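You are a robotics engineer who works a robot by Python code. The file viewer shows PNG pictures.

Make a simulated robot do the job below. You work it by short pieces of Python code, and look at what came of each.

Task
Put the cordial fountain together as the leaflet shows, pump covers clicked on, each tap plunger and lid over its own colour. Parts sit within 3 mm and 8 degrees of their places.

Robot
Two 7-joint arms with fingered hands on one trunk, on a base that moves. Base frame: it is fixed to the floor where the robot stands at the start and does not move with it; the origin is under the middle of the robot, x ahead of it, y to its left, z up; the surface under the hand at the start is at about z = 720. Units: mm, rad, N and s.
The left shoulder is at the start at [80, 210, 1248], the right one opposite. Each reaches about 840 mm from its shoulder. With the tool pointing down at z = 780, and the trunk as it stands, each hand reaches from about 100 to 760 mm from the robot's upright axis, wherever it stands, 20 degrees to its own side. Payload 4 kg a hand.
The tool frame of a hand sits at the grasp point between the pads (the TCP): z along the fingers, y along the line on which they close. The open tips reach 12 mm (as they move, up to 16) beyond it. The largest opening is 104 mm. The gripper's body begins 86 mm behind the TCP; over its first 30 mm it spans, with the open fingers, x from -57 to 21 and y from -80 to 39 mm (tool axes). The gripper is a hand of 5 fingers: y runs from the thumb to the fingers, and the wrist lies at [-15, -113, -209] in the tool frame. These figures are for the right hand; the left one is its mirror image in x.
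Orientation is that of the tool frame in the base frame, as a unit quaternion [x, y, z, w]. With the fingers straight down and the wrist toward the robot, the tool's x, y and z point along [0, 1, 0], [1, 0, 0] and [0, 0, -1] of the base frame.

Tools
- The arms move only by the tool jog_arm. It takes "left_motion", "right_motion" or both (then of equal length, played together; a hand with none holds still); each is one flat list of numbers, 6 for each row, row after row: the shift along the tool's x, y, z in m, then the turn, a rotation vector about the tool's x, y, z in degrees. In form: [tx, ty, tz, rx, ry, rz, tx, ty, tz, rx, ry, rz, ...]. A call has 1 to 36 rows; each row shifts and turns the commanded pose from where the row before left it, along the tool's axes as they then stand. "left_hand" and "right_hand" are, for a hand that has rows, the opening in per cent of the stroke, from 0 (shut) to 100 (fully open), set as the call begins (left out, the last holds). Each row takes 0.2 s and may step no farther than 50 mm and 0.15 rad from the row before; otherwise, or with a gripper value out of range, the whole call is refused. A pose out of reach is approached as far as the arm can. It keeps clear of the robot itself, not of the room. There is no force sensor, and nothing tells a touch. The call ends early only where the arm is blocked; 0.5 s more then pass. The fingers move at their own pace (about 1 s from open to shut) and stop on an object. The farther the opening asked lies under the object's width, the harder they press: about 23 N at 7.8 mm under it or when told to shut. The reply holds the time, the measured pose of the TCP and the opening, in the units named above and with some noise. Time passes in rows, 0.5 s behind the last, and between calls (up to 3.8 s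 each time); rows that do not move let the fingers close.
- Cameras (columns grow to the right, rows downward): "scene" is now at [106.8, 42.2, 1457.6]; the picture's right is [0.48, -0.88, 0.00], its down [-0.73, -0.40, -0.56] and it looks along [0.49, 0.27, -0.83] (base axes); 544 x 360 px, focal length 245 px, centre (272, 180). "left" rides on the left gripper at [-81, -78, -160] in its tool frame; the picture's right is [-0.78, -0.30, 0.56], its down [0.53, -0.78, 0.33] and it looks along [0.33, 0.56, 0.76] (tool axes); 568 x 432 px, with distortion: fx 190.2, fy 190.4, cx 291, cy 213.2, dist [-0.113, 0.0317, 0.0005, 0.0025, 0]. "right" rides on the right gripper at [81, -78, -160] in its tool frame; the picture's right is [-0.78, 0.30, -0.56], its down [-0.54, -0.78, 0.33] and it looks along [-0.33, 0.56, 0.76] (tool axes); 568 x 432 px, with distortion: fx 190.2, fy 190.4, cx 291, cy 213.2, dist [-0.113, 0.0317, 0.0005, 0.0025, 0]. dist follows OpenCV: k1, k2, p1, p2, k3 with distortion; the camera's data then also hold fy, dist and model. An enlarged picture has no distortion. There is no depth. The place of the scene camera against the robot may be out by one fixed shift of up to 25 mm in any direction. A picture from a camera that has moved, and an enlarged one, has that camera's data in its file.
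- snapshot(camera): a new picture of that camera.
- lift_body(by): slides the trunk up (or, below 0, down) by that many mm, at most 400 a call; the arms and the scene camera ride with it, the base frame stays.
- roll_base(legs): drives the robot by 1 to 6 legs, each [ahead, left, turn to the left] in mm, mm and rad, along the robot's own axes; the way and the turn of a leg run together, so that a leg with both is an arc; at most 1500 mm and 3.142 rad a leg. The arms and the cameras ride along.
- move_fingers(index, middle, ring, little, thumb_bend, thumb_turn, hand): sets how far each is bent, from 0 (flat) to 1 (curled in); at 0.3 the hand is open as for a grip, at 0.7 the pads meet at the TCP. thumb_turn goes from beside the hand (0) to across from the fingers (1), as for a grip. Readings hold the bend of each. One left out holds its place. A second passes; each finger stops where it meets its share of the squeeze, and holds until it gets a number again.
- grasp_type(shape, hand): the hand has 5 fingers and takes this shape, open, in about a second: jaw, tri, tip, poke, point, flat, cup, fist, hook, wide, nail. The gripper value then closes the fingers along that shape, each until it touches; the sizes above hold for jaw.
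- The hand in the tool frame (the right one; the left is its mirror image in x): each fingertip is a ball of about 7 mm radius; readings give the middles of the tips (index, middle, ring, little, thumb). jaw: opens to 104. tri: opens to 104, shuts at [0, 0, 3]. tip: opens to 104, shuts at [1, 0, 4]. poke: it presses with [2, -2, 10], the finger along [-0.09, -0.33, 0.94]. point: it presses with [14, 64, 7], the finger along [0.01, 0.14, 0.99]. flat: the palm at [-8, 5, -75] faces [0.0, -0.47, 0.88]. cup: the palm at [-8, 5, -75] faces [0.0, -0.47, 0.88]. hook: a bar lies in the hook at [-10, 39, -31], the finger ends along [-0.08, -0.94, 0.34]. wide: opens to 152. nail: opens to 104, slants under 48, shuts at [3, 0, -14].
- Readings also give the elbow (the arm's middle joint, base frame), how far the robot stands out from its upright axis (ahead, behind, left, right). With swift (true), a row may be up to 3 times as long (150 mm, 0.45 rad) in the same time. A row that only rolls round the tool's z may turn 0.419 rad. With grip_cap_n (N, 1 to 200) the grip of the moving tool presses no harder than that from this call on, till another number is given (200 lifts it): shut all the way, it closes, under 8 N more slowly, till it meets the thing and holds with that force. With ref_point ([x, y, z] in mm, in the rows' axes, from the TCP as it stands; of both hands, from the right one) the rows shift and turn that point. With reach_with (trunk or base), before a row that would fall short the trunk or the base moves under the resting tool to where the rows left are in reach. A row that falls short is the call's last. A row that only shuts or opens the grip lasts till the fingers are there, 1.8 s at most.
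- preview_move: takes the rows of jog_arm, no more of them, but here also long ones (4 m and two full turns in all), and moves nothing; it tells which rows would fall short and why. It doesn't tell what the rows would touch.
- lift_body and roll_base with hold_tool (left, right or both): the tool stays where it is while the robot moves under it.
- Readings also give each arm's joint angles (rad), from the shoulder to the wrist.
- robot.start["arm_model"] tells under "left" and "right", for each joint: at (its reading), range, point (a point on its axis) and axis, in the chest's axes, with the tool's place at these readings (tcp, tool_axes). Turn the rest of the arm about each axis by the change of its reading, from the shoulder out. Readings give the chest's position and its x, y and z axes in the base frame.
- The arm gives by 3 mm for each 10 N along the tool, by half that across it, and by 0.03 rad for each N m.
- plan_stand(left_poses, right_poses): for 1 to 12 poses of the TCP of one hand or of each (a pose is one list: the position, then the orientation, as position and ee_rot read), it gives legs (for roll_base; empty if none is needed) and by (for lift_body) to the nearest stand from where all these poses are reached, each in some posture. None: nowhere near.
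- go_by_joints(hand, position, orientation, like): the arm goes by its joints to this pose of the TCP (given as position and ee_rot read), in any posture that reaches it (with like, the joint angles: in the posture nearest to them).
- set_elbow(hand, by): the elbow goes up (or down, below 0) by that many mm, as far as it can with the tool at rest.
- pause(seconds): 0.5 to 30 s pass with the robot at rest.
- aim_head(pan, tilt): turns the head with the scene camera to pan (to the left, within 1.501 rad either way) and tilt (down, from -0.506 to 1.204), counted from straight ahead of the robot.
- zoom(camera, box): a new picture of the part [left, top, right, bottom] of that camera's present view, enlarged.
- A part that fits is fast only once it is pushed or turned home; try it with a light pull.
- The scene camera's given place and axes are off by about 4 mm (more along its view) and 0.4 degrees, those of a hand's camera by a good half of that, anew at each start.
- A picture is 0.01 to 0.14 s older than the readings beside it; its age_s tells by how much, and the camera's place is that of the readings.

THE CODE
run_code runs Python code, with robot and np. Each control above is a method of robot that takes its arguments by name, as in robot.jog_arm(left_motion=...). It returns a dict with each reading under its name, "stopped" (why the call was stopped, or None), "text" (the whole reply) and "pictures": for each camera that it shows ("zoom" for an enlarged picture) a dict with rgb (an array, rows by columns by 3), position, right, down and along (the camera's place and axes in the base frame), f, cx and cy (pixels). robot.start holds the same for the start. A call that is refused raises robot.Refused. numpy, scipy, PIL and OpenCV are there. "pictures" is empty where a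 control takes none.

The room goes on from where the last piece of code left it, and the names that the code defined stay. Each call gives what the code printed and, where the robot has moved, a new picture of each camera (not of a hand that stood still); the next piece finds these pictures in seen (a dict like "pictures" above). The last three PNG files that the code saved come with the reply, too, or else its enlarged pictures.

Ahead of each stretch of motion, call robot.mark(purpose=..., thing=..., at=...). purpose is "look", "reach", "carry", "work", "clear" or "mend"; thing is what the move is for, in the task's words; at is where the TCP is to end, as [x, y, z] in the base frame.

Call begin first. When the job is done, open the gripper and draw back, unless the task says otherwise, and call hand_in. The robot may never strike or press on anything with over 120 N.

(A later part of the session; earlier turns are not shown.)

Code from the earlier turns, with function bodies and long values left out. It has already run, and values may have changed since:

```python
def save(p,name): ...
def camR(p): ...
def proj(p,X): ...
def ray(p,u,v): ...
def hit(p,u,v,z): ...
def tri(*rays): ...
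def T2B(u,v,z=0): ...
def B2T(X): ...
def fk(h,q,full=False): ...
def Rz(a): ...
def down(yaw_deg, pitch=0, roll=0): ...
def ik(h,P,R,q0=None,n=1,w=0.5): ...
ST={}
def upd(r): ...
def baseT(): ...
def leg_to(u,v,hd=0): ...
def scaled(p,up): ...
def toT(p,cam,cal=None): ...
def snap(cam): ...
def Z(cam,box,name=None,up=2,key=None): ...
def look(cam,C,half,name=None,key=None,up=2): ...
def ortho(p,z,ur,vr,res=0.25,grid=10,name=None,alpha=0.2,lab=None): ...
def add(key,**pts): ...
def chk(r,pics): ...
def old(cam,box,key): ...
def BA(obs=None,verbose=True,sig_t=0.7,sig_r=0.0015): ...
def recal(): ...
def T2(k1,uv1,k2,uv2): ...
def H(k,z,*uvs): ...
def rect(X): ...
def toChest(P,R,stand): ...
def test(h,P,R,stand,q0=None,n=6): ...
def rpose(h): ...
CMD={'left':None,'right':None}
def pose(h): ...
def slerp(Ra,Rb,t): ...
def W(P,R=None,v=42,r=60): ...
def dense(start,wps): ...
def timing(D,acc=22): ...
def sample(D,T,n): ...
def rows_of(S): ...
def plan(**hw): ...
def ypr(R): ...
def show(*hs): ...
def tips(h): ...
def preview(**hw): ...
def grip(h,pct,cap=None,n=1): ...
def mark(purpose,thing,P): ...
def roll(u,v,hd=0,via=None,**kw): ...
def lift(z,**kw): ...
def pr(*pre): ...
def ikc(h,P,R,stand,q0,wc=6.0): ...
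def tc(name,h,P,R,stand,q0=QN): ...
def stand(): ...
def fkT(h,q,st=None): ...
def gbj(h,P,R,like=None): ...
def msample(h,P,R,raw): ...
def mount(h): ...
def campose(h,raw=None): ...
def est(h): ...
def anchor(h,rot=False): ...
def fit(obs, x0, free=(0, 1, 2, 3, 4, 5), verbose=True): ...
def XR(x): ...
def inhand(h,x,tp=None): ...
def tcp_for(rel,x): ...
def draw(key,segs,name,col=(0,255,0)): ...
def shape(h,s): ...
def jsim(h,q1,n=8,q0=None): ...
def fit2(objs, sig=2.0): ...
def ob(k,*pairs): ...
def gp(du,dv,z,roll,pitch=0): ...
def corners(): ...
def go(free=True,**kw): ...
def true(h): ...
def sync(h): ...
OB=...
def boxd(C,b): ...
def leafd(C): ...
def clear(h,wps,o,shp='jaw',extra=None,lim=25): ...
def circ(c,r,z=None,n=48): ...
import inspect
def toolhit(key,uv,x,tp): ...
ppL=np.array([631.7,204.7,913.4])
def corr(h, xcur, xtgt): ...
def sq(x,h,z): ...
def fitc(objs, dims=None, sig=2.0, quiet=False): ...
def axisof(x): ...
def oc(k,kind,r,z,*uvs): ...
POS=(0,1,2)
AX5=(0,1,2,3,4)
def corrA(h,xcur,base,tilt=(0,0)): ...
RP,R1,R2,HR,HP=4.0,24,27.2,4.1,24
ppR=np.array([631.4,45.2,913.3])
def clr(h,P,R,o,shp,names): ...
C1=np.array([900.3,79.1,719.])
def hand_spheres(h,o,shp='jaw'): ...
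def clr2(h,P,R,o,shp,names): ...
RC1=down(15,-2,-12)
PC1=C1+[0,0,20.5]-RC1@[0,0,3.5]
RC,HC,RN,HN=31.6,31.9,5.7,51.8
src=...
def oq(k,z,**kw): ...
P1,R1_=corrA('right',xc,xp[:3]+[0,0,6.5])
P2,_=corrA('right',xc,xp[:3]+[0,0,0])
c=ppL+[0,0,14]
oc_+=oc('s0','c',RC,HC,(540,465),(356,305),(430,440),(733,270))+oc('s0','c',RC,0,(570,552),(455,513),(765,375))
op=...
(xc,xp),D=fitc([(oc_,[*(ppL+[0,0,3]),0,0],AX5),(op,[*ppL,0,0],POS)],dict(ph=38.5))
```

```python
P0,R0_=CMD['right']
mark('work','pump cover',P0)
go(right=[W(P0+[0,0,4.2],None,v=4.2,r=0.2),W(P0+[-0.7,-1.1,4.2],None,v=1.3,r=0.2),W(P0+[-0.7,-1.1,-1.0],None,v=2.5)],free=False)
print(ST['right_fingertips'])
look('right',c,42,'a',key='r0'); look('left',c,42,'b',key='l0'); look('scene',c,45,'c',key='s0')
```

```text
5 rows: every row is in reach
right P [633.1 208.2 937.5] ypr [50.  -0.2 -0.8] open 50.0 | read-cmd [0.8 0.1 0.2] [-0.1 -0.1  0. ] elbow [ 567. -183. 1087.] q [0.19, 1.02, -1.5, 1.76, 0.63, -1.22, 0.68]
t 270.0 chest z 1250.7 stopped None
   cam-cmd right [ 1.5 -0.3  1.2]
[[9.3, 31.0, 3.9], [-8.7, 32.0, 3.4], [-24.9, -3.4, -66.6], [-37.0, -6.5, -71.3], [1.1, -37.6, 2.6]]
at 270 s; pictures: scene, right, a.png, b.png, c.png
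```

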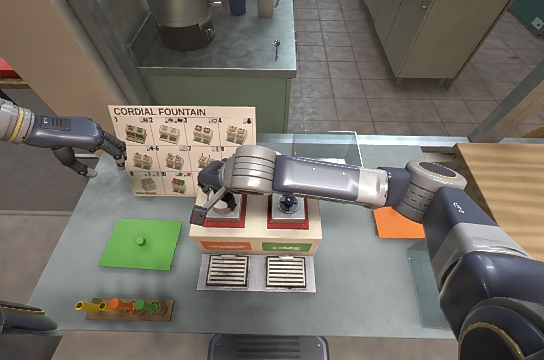

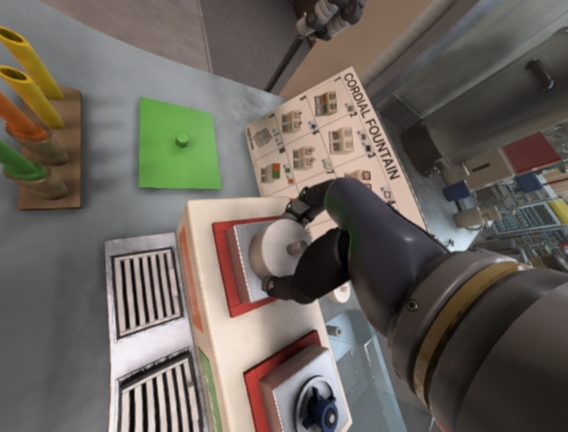

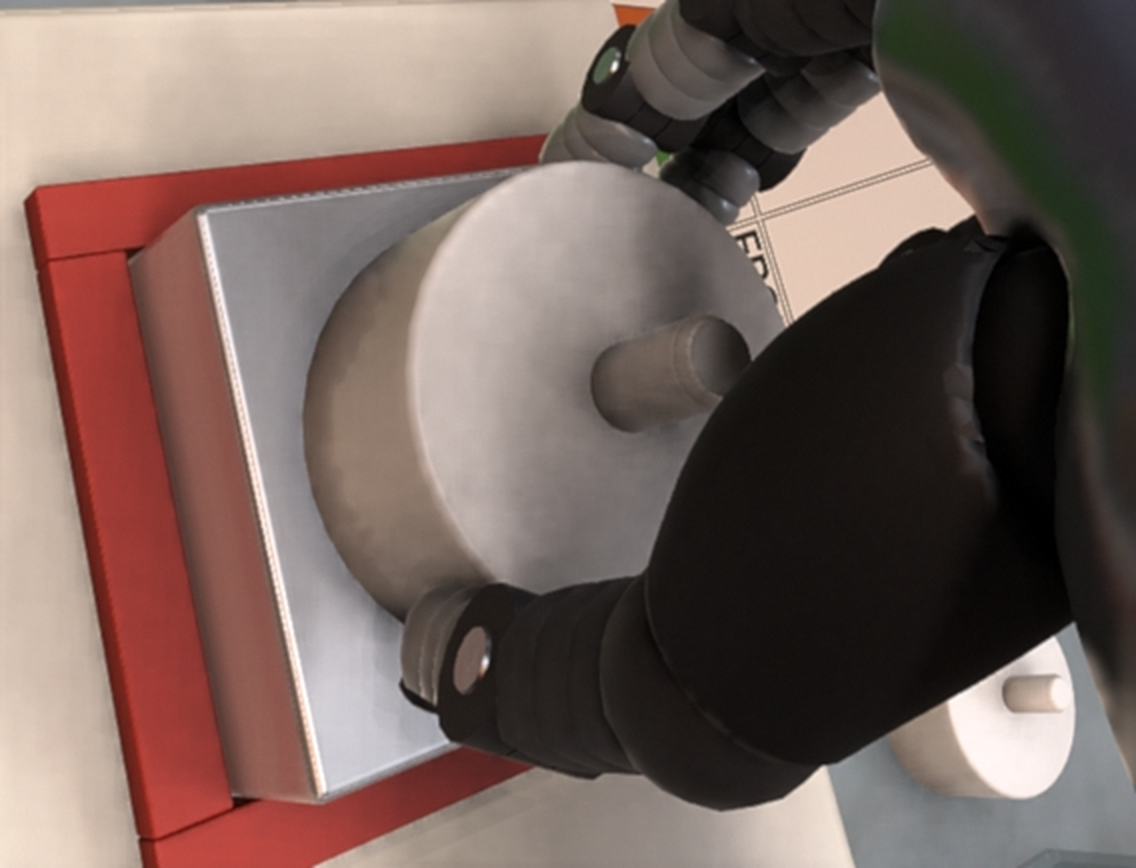

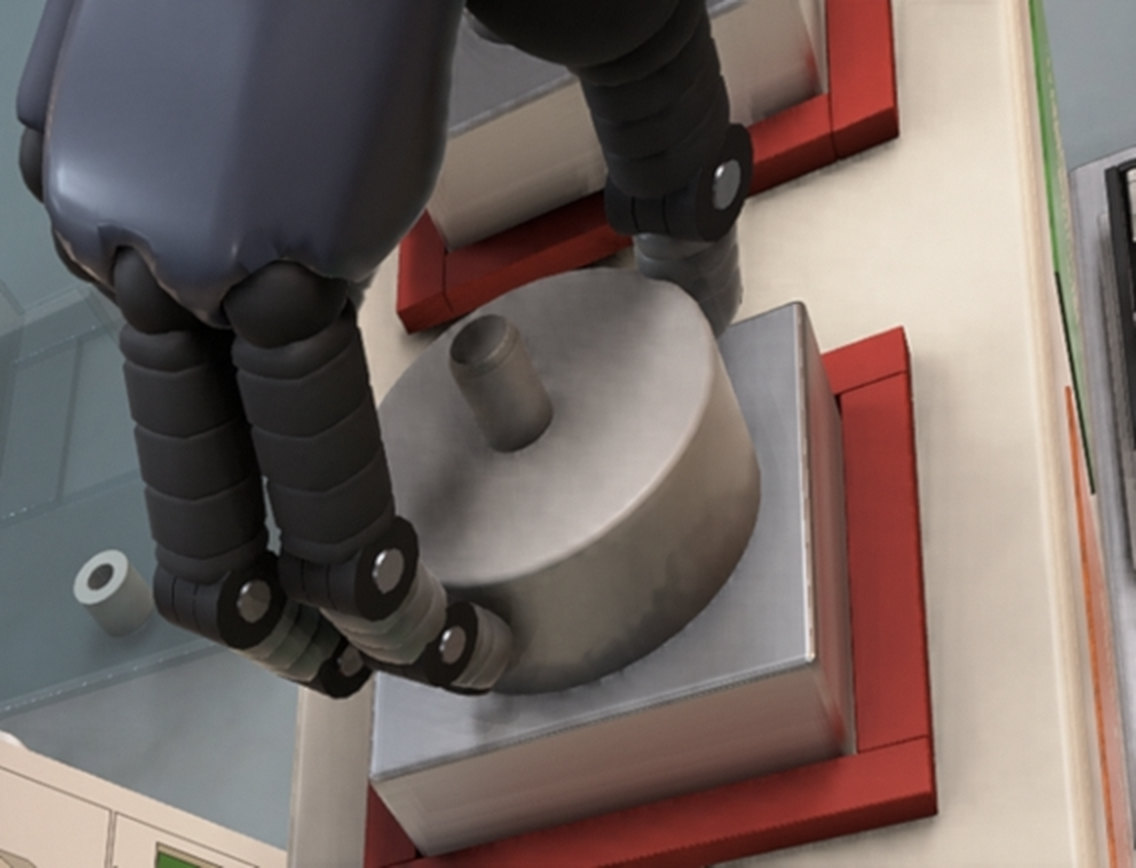

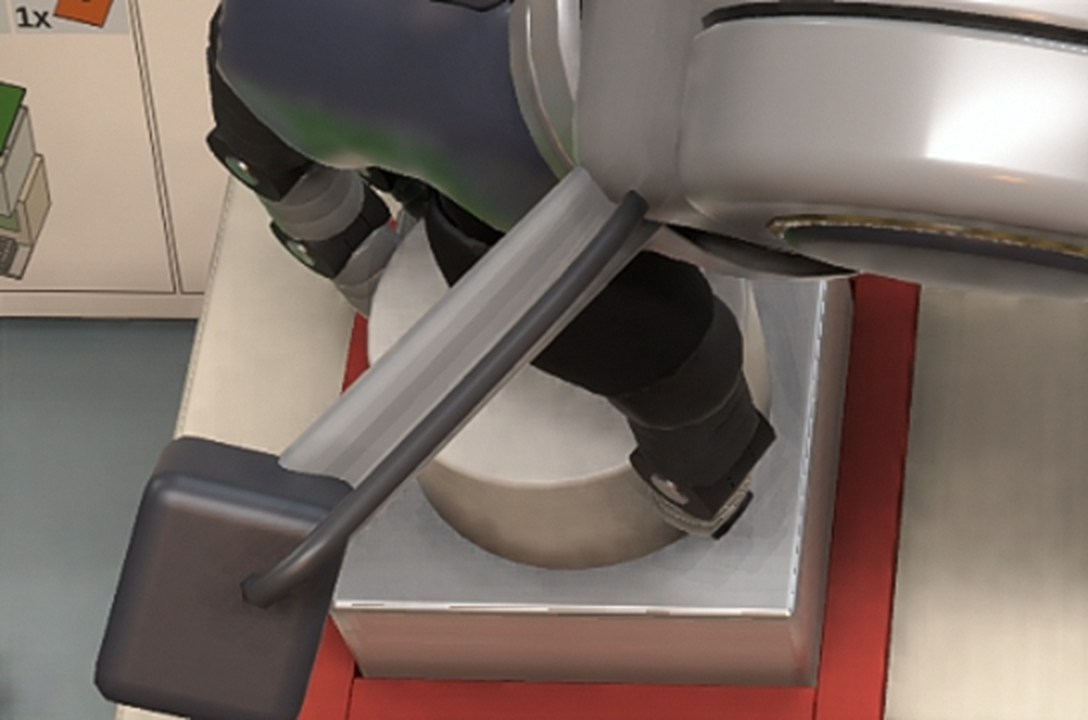

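```python
oc_=oc('r0','c',RC,HC,(409,365),(580,159),(478,557),(710,207),(770,295))+oc('r0','c',RC,0,(303,430),(366,590),(331,315))+oc('r0','p',0,HN,(722,352))+oc('r0','c',RN,HC,(590,383))
oc_+=oc('l0','c',RC,HC,(612,268),(719,355),(468,585),(637,499),(415,360))+oc('l0','c',RC,0,(535,692),(761,485),(665,643))+oc('l0','p',0,HN,(481,340))+oc('l0','c',RN,HC,(510,451))
oc_+=oc('s0','c',RC,HC,(550,484),(369,330),(445,461),(745,295))+oc('s0','c',RC,0,(575,569),(463,530),(772,395))
op=oq('r0',-0.5,FL=(201,211),FR=(321,796))+oq('l0',-0.5,FL=(811,658),FR=(798,304),BL=(372,779))+oq('s0',-0.5,FL=(334,606),FR=(790,614))
(xc,xp),D=fitc([(oc_,[*(ppL+[0,0,3]),0,0],AX5),(op,[*ppL,0,0],POS)],dict(ph=38.5))
print(xc[:3]-xp[:3])
```

```text
fit [633.  204.2 913.    0.2   0.6]
fit [633.7 204.2 912.    0.    0. ]
dims {'ph': 38.9} res [1, 0, 1, 3, 4, 1, 1, 1, 3, 0, 4, 5, 1, 3, 1, 1, 1, 1, 2, 2, 0, 1, 1, 2, 1, 3, 1, 1, 1, 2, 1, 2, 2, 2] shifts {'r0': [-0.4, 1.4, -0.8], 'l0': [0.2, -0.1, -0.2], 's0': [0.2, -1.2, 1.0]}
[-0.6  0.   1. ]
at 270 s; pictures: none, as the robot has not moved
```

```python
Pn=CMD['right'][0]+[0,0,1.0]   # neutral: cover just on the block
mark('work','pump cover',Pn)
go(right=[W(Pn+[0,0,-8.5],None,v=2.6)],free=False,post=1)
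print(ST['right_fingertips'])
look('left',c,42,'b',key='l1'); look('right',c,42,'a',key='r1')
```

```text
4 rows: every row is in reach
right P [632.3 209.4 936.5] ypr [50.  -0.5 -0.9] open 50.5 | read-cmd [0.1 1.3 6.7] [ 0.  -0.3  0. ] elbow [ 568. -185. 1086.] q [0.18, 1.01, -1.5, 1.75, 0.62, -1.21, 0.68]
t 271.0 chest z 1250.8 stopped None
   cam-cmd right [1.8 1.5 7.4]
[[8.3, 30.3, 3.8], [-9.2, 32.1, 3.3], [-24.9, -3.4, -66.6], [-37.0, -6.5, -71.3], [1.5, -38.9, 3.4]]
at 271 s; pictures: scene, b.png, a.png
```

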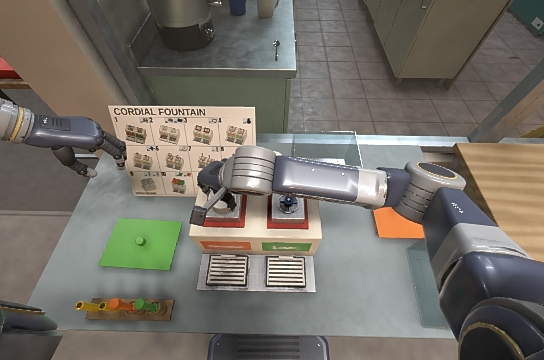

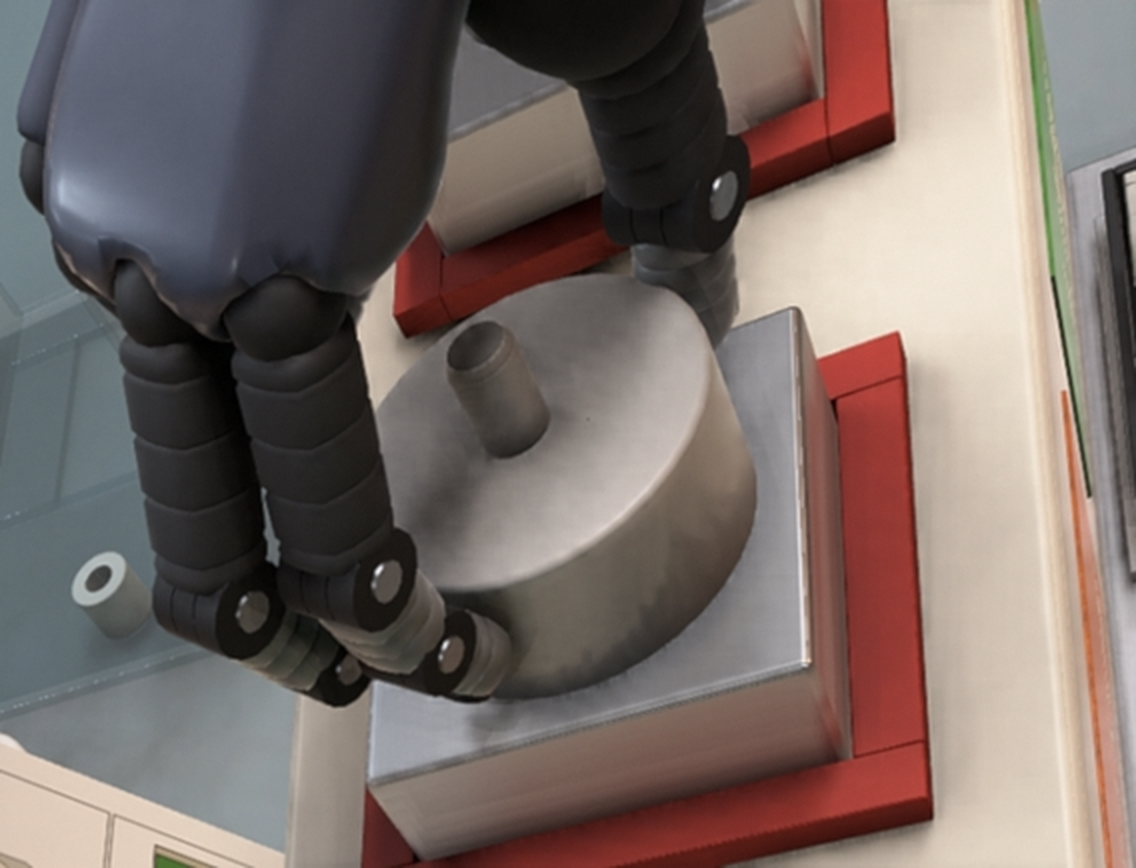

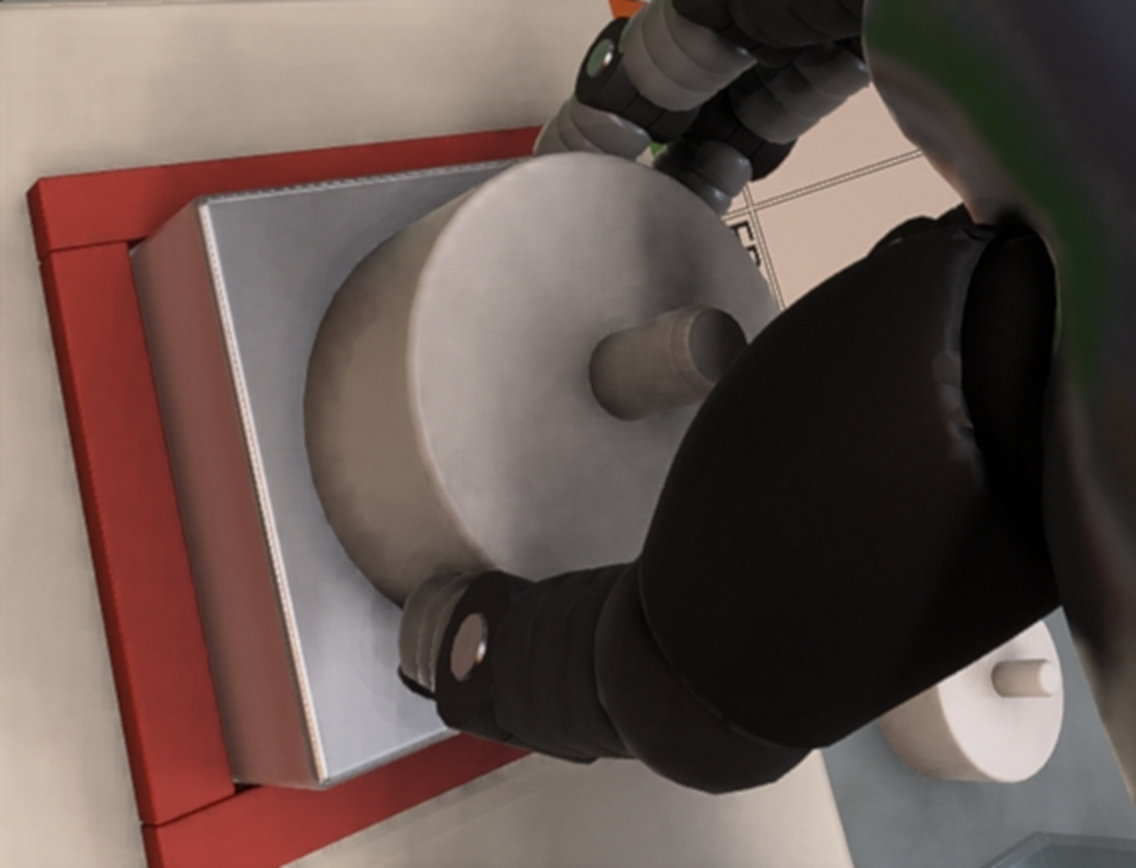

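```python
def boxof(cam,C,half):
    p=snap(cam); C=np.array(C,float); pts=np.array([C+half*np.array([a,b,c]) for a in(-1,1) for b in(-1,1) for c in(-1,1)]); uv=proj(p,pts); Hh,Ww=p['rgb'].shape[:2]
    return [*np.maximum(uv.min(0),0),*np.minimum(uv.max(0),[Ww,Hh])]
bx=boxof('left',ppL+[0,0,20],38)
Z('left',bx,'a',key='p0')
go(right=[W(Pn+[0,0,2.8],None,v=4)],free=False,post=1)
Z('left',bx,'b',key='p1')
print(ST['right_fingertips'])
```

```text
4 rows: every row is in reach
right P [632.5 209.2 938.7] ypr [50.  -0.2 -0.7] open 50.1 | read-cmd [ 0.3  1.1 -2.4] [-0. -0.  0.] elbow [ 571. -186. 1089.] q [0.19, 1.03, -1.5, 1.76, 0.63, -1.21, 0.69]
t 272.2 chest z 1249.8 stopped None
   cam-cmd right [ 0.1  0.6 -1.9]
[[8.3, 30.3, 3.8], [-9.5, 31.5, 4.2], [-24.9, -3.4, -66.6], [-37.0, -6.5, -71.3], [1.0, -37.5, 3.5]]
at 272 s; pictures: scene, a.png, b.png
```

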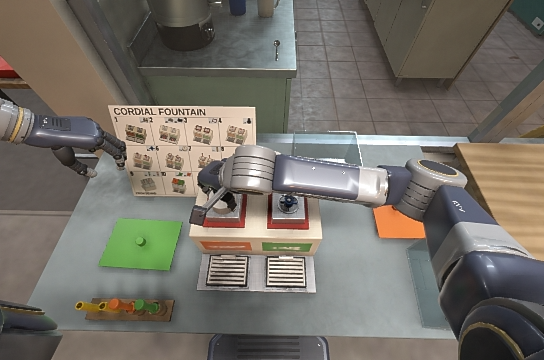

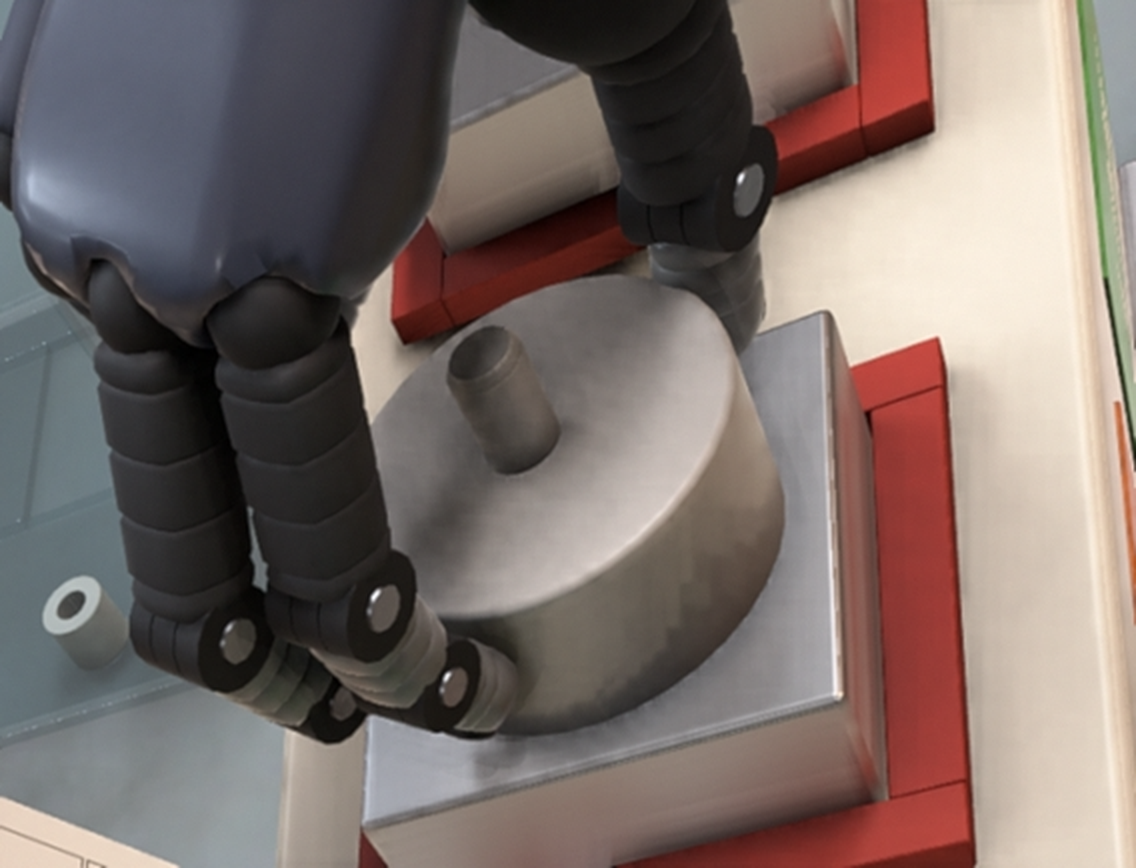

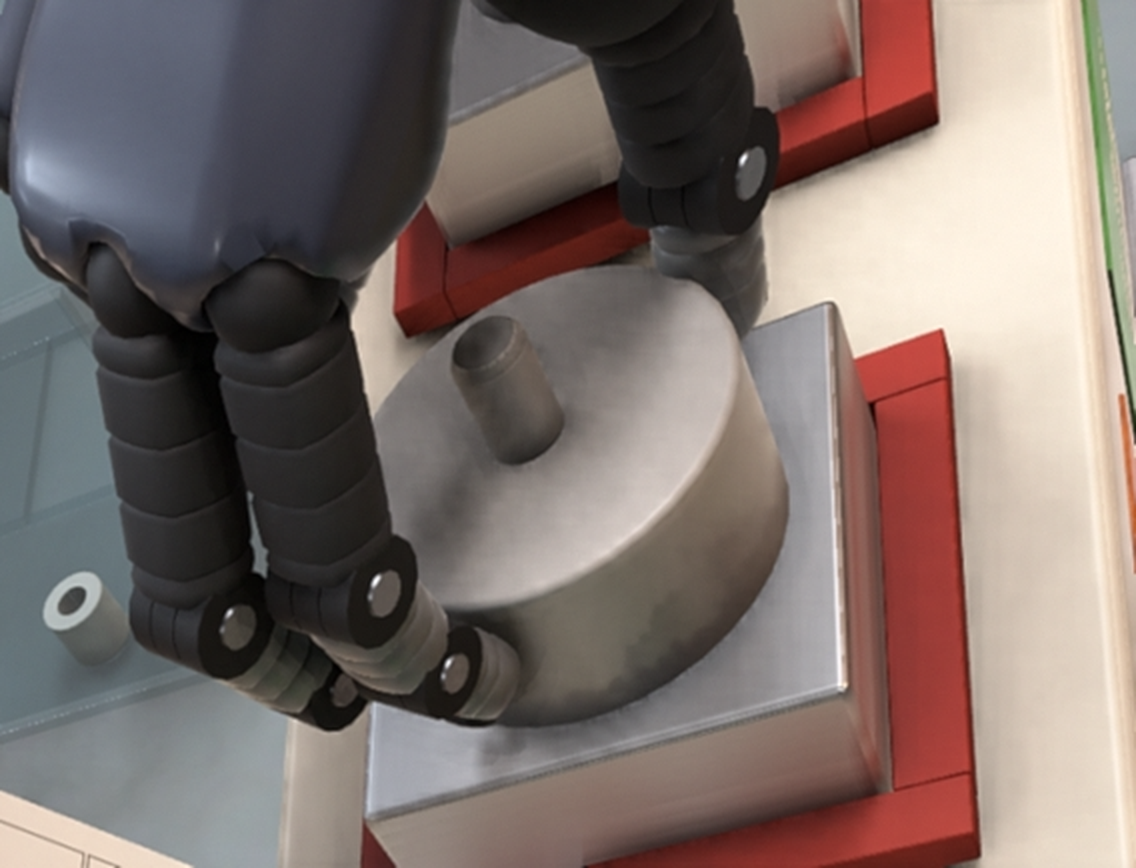

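```python
mark('clear','pump cover',Pn+[0,0,60])
go(right=[W(Pn,None,v=4)],rg=76,post=2,free=False)
OB['pinL']=((600,173,913),(664,237,966))
P0,R0_=CMD['right']
wp=[W(P0+[0,0,75],None,v=26,r=35),W((830,85,1010),down(22,-2,-10),v=46,r=70),W(PC1+[-5,0,110],RC1,v=36)]
clear('right',wp,80,'tri')
mark('reach','second pump cover',PC1)
go(right=wp)
print(ST['right_fingertips'])
look('right',C1+[0,0,25],60,'a',key='r0'); look('left',(720,40,960),170,'b',key='l0'); look('scene',(850,60,850),130,'c',key='s0')
```

```text
right P [632.5 208.6 938.3] ypr [50.  -0.2 -0.7] open 78.9 | read-cmd [0.3 0.5 0. ] [-0. -0.  0.] elbow [ 571. -186. 1089.] q [0.19, 1.03, -1.51, 1.76, 0.63, -1.21, 0.69]
t 274.0 chest z 1249.9 stopped None
   cam-cmd right [0.2 0.2 0.5]
  near platL 14 at [632.0, 208.0, 938.0] part [-9.0, 47.0, 4.0]
  near pinL -7 at [632.0, 208.0, 947.0] part [0.0, -47.0, 2.0]
  near leaflet 9 at [857.0, 83.0, 945.0] part [12.0, 53.0, -35.0]
14 rows: every row is in reach
right P [896.4  77.5 853.7] ypr [ 15.  -2. -12.] open 78.9 | read-cmd [ 1.4 -2.3  0.8] [-0.  0.  0.] elbow [ 582. -155. 1107.] q [0.07, 1.08, -1.4, 0.88, 0.46, -0.95, 0.74]
t 277.4 chest z 1249.6 stopped None
   cam-cmd right [ 2.1 -2.   1.1]
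[[8.2, 46.0, 3.3], [-9.0, 47.0, 4.7], [-25.5, -6.4, -56.0], [-35.3, -8.1, -61.9], [-0.5, -47.8, 3.0]]
at 277 s; pictures: scene, right, a.png, b.png, c.png
```

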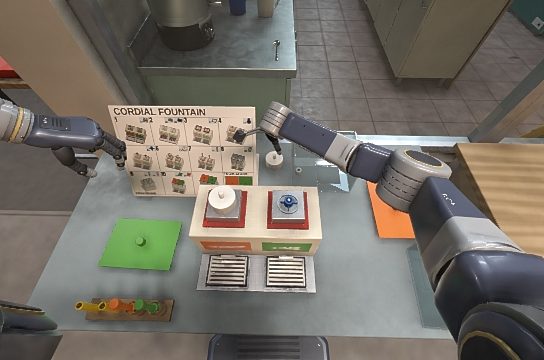

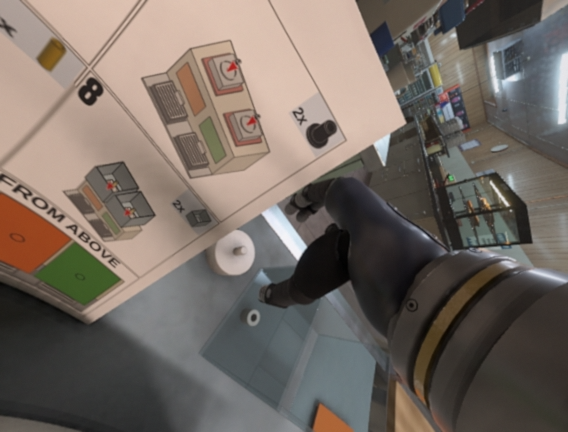

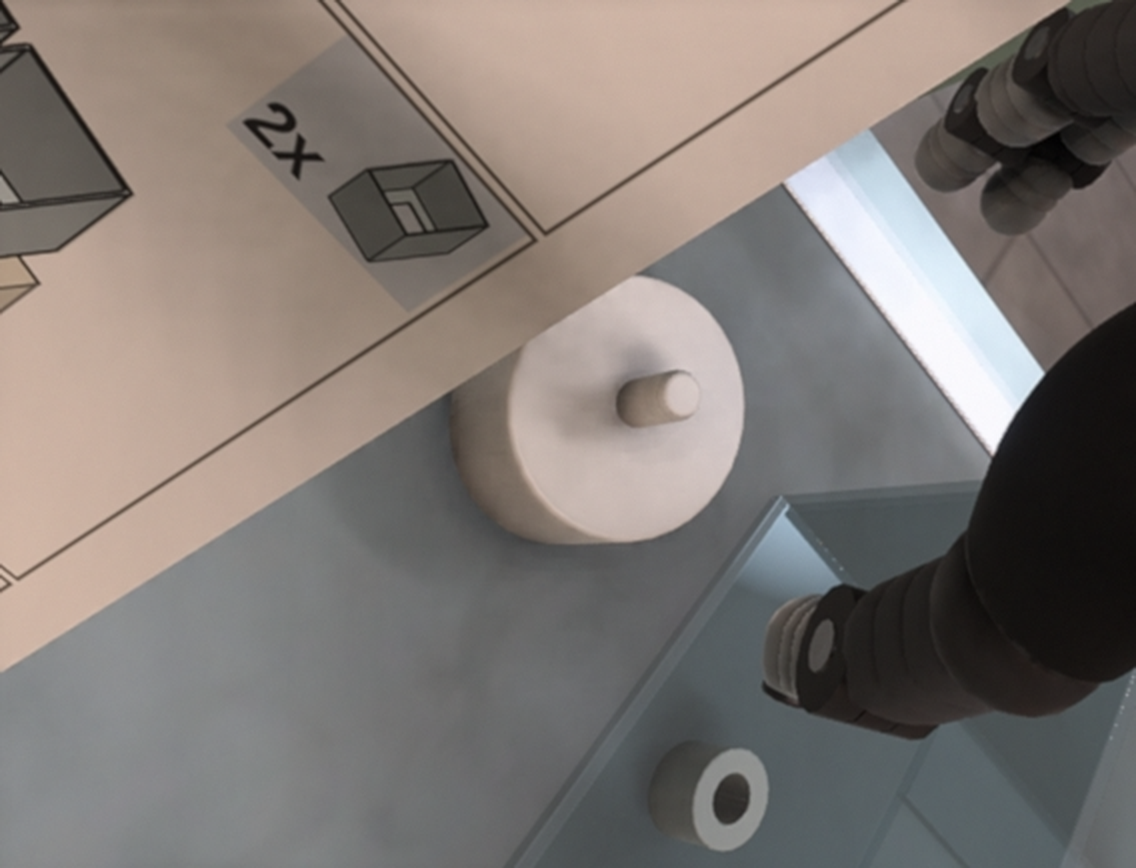

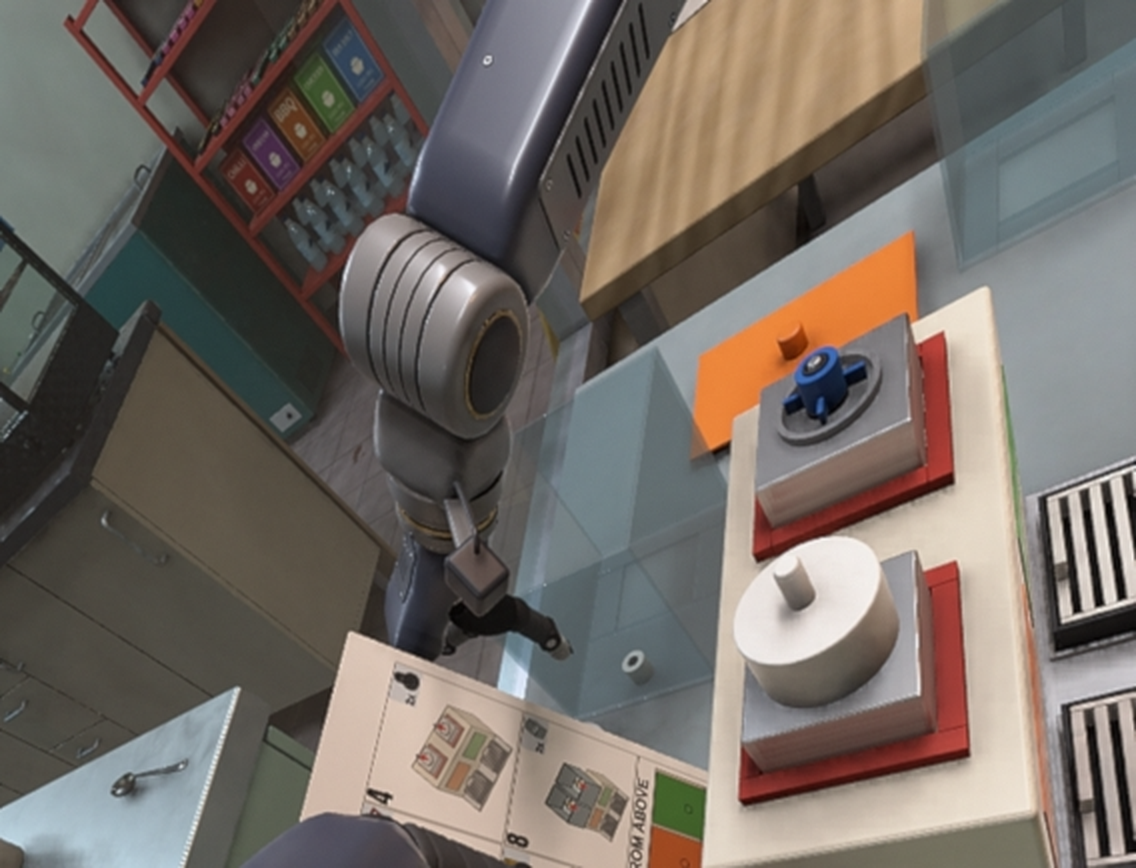

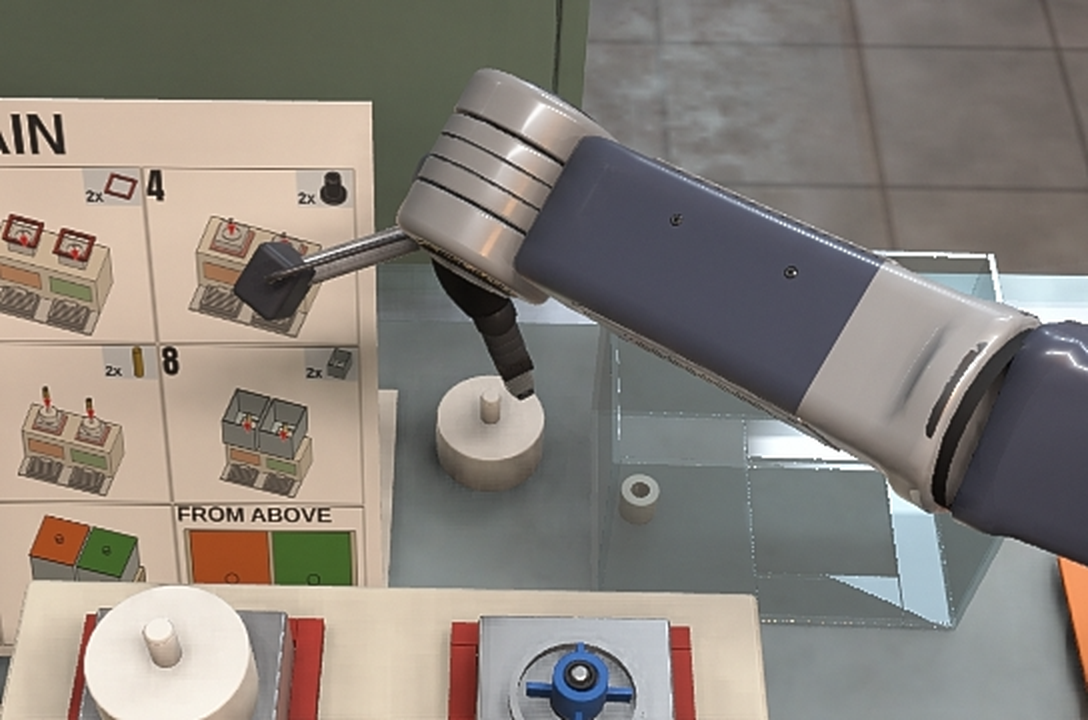

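```python
o=oc('r0','c',RC,HC,(509,415),(650,276),(745,405),(615,543))+oc('r0','c',RC,0,(450,425),(530,540))+oc('r0','p',0,HN,(683,393))
o+=oc('s0','c',RC,HC,(436,415),(485,376),(490,458),(545,420))+oc('s0','c',RC,0,(490,491))+oc('s0','p',0,HN,(490,398))
(xc,),_=fitc([(o,[*C1,0,0],POS)])
P,R=est('right'); t=R.T@(xc[:3]+[0,0,20.5]-P); print(t)
P0,R0_=CMD['right']; Pg=P0+R0_@(t-[0,-1.5,3.7]); print(Pg,Pg+(P-P0))
wp=[W(Pg+[0,0,40],None,v=24,r=15),W(Pg,None,v=16)]
clear('right',wp,80,'tri')
go(right=wp)
look('right',C1+[0,0,25],50,'a',key='r0'); look('left',(760,60,900),150,'b',key='l0')
```

```text
fit [901.1  79.2 720.8   0.    0. ]
dims {} res [0, 0, 1, 2, 1, 0, 2, 1, 1, 2, 1, 1, 3] shifts {'r0': [-0.6, 0.4, -0.6], 's0': [0.6, -0.4, 0.6]}
[ 23.8   0.9 110.2]
[900.7  82.4 744. ] [902.5  80.3 744.9]
  near B1 21 at [901.0, 82.0, 744.0] part [-40.0, -50.0, -130.0]
  near C1 5 at [901.0, 82.0, 772.0] part [9.0, 47.0, 3.0]
  near leaflet 15 at [898.0, 81.0, 812.0] part [5.0, -20.0, -115.0]
7 rows: every row is in reach
right P [901.   81.4 743.6] ypr [ 15.  -2. -12.] open 78.9 | read-cmd [ 0.3 -1.  -0.4] [-0.  0.  0.] elbow [ 566.  -96. 1076.] q [-0.16, 0.97, -1.38, 0.41, 0.43, -0.62, 0.79]
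t 279.2 chest z 1249.7 stopped None
   cam-cmd right [-0.3 -1.6 -1.6]
at 279 s; pictures: scene, right, a.png, b.png
```

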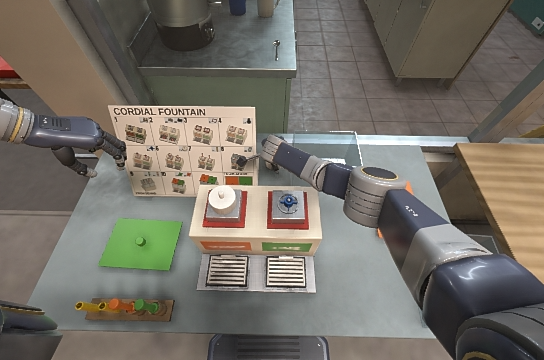

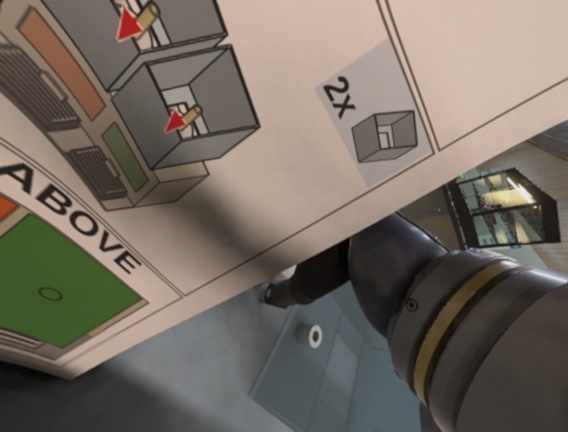

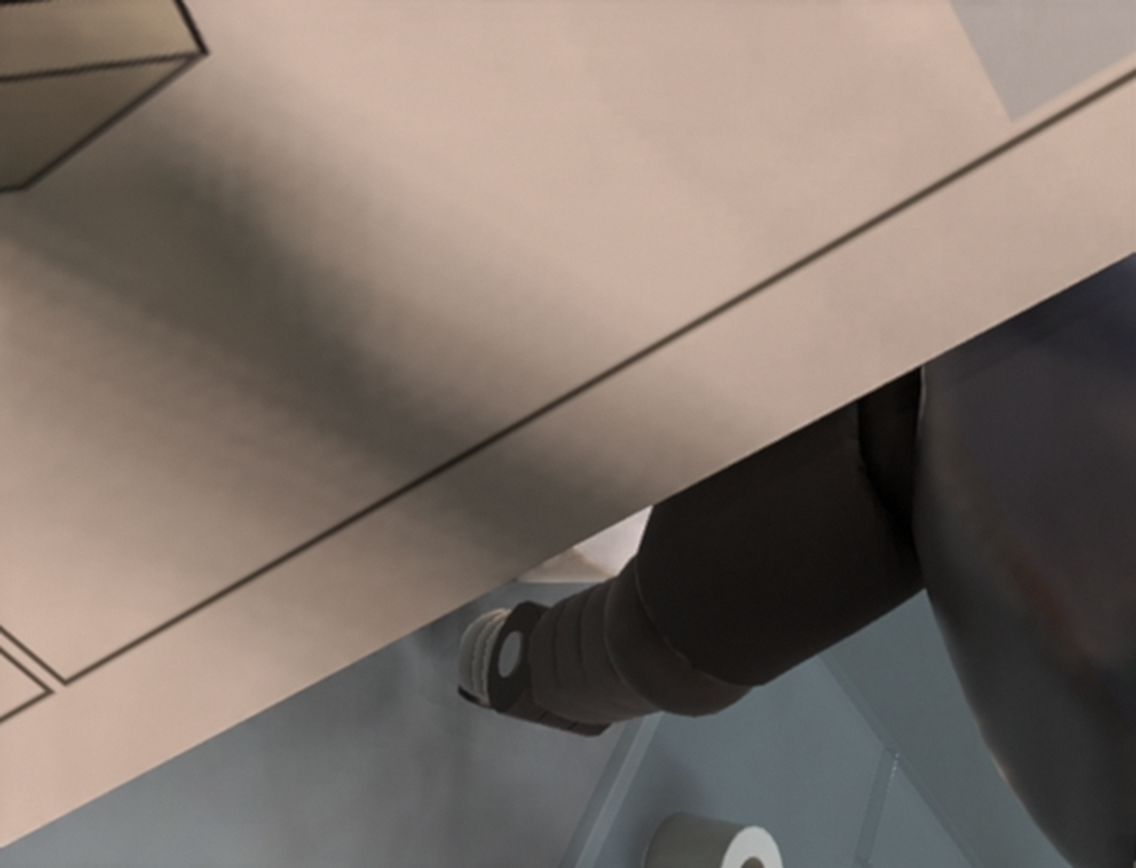

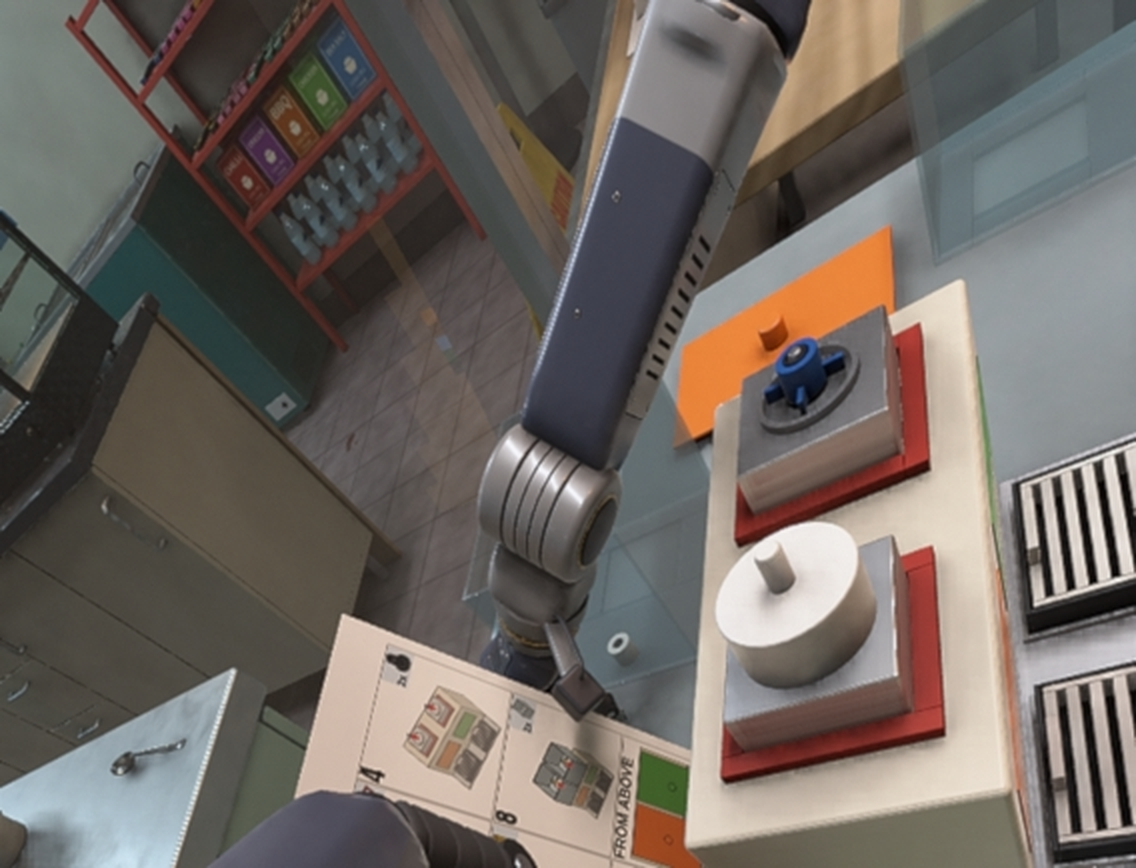

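```python
grip('right',0,cap=200,n=4)
P0,R0_=CMD['right']
tb=np.array([0,-3.0,3.7])+R0_.T@[0,0,-20.5]
Rh=down(55,-2,-12); Ph=ppR+[0,0,11]-Rh@tb
wp=[W(P0+[0,-2,50],None,v=18,r=20),W(P0+[-10,-6,170],None,v=36,r=40),W((790,62,1000),down(25,-2,-12),v=44,r=60),W(Ph+[0,0,45],Rh,v=44,r=25),W(Ph,Rh,v=16)]
OB.pop('C1',None)
clear('right',wp,63,'tri',[(tb+R0_.T@[27*np.cos(a),27*np.sin(a),5],5) for a in np.arange(0,6.28,0.52)])
mark('carry','second pump cover',ppR+[0,0,24])
if 45<ST['right_opening']<60:
    go(right=wp)
    print(ST['right_fingertips'])
    c=ppR+[0,0,22]
    look('right',c,45,'a',key='r0'); look('left',c,45,'b',key='l0'); look('scene',c,50,'c',key='s0')
```

```text
right P [900.9  81.6 743.5] ypr [ 15.  -2. -12.] open 50.9 | read-cmd [ 0.2 -0.8 -0.5] [-0.  0.  0.] elbow [ 566.  -96. 1077.] q [-0.16, 0.97, -1.38, 0.41, 0.43, -0.62, 0.79]
t 281.1 chest z 1249.7 stopped None
[[9.9, 34.2, 3.9], [-8.6, 36.0, 4.3], [-23.9, -7.3, -61.5], [-34.7, -7.3, -67.0], [0.3, -36.1, 3.1]]
  near platR 11 at [632.0, 48.0, 949.0] part [-3.0, 23.0, 21.0]
  near pinR -5 at [632.0, 48.0, 956.0] part [-3.0, 23.0, 21.0]
  near B1 20 at [898.0, 79.0, 822.0] part [-43.0, 3.0, -40.0]
  near leaflet 14 at [892.0, 77.0, 886.0] part [5.0, 15.0, -95.0]
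16 rows: every row is in reach
right P [631.7  47.2 950.1] ypr [ 54.9  -1.8 -11.9] open 50.6 | read-cmd [-0.7 -0.8  1.6] [-0.1  0.2 -0.1] elbow [ 479. -323. 1098.] q [0.85, 1.03, -1.75, 2.14, 0.6, -1.15, 0.35]
t 284.8 chest z 1251.3 stopped None
   cam-cmd right [-1.4  0.3 -0.6]
[[9.1, 33.2, 4.4], [-8.7, 35.0, 3.7], [-24.5, -4.5, -66.1], [-37.4, -6.1, -70.5], [1.6, -33.9, 2.3]]
at 285 s; pictures: scene, right, a.png, b.png, c.png
```

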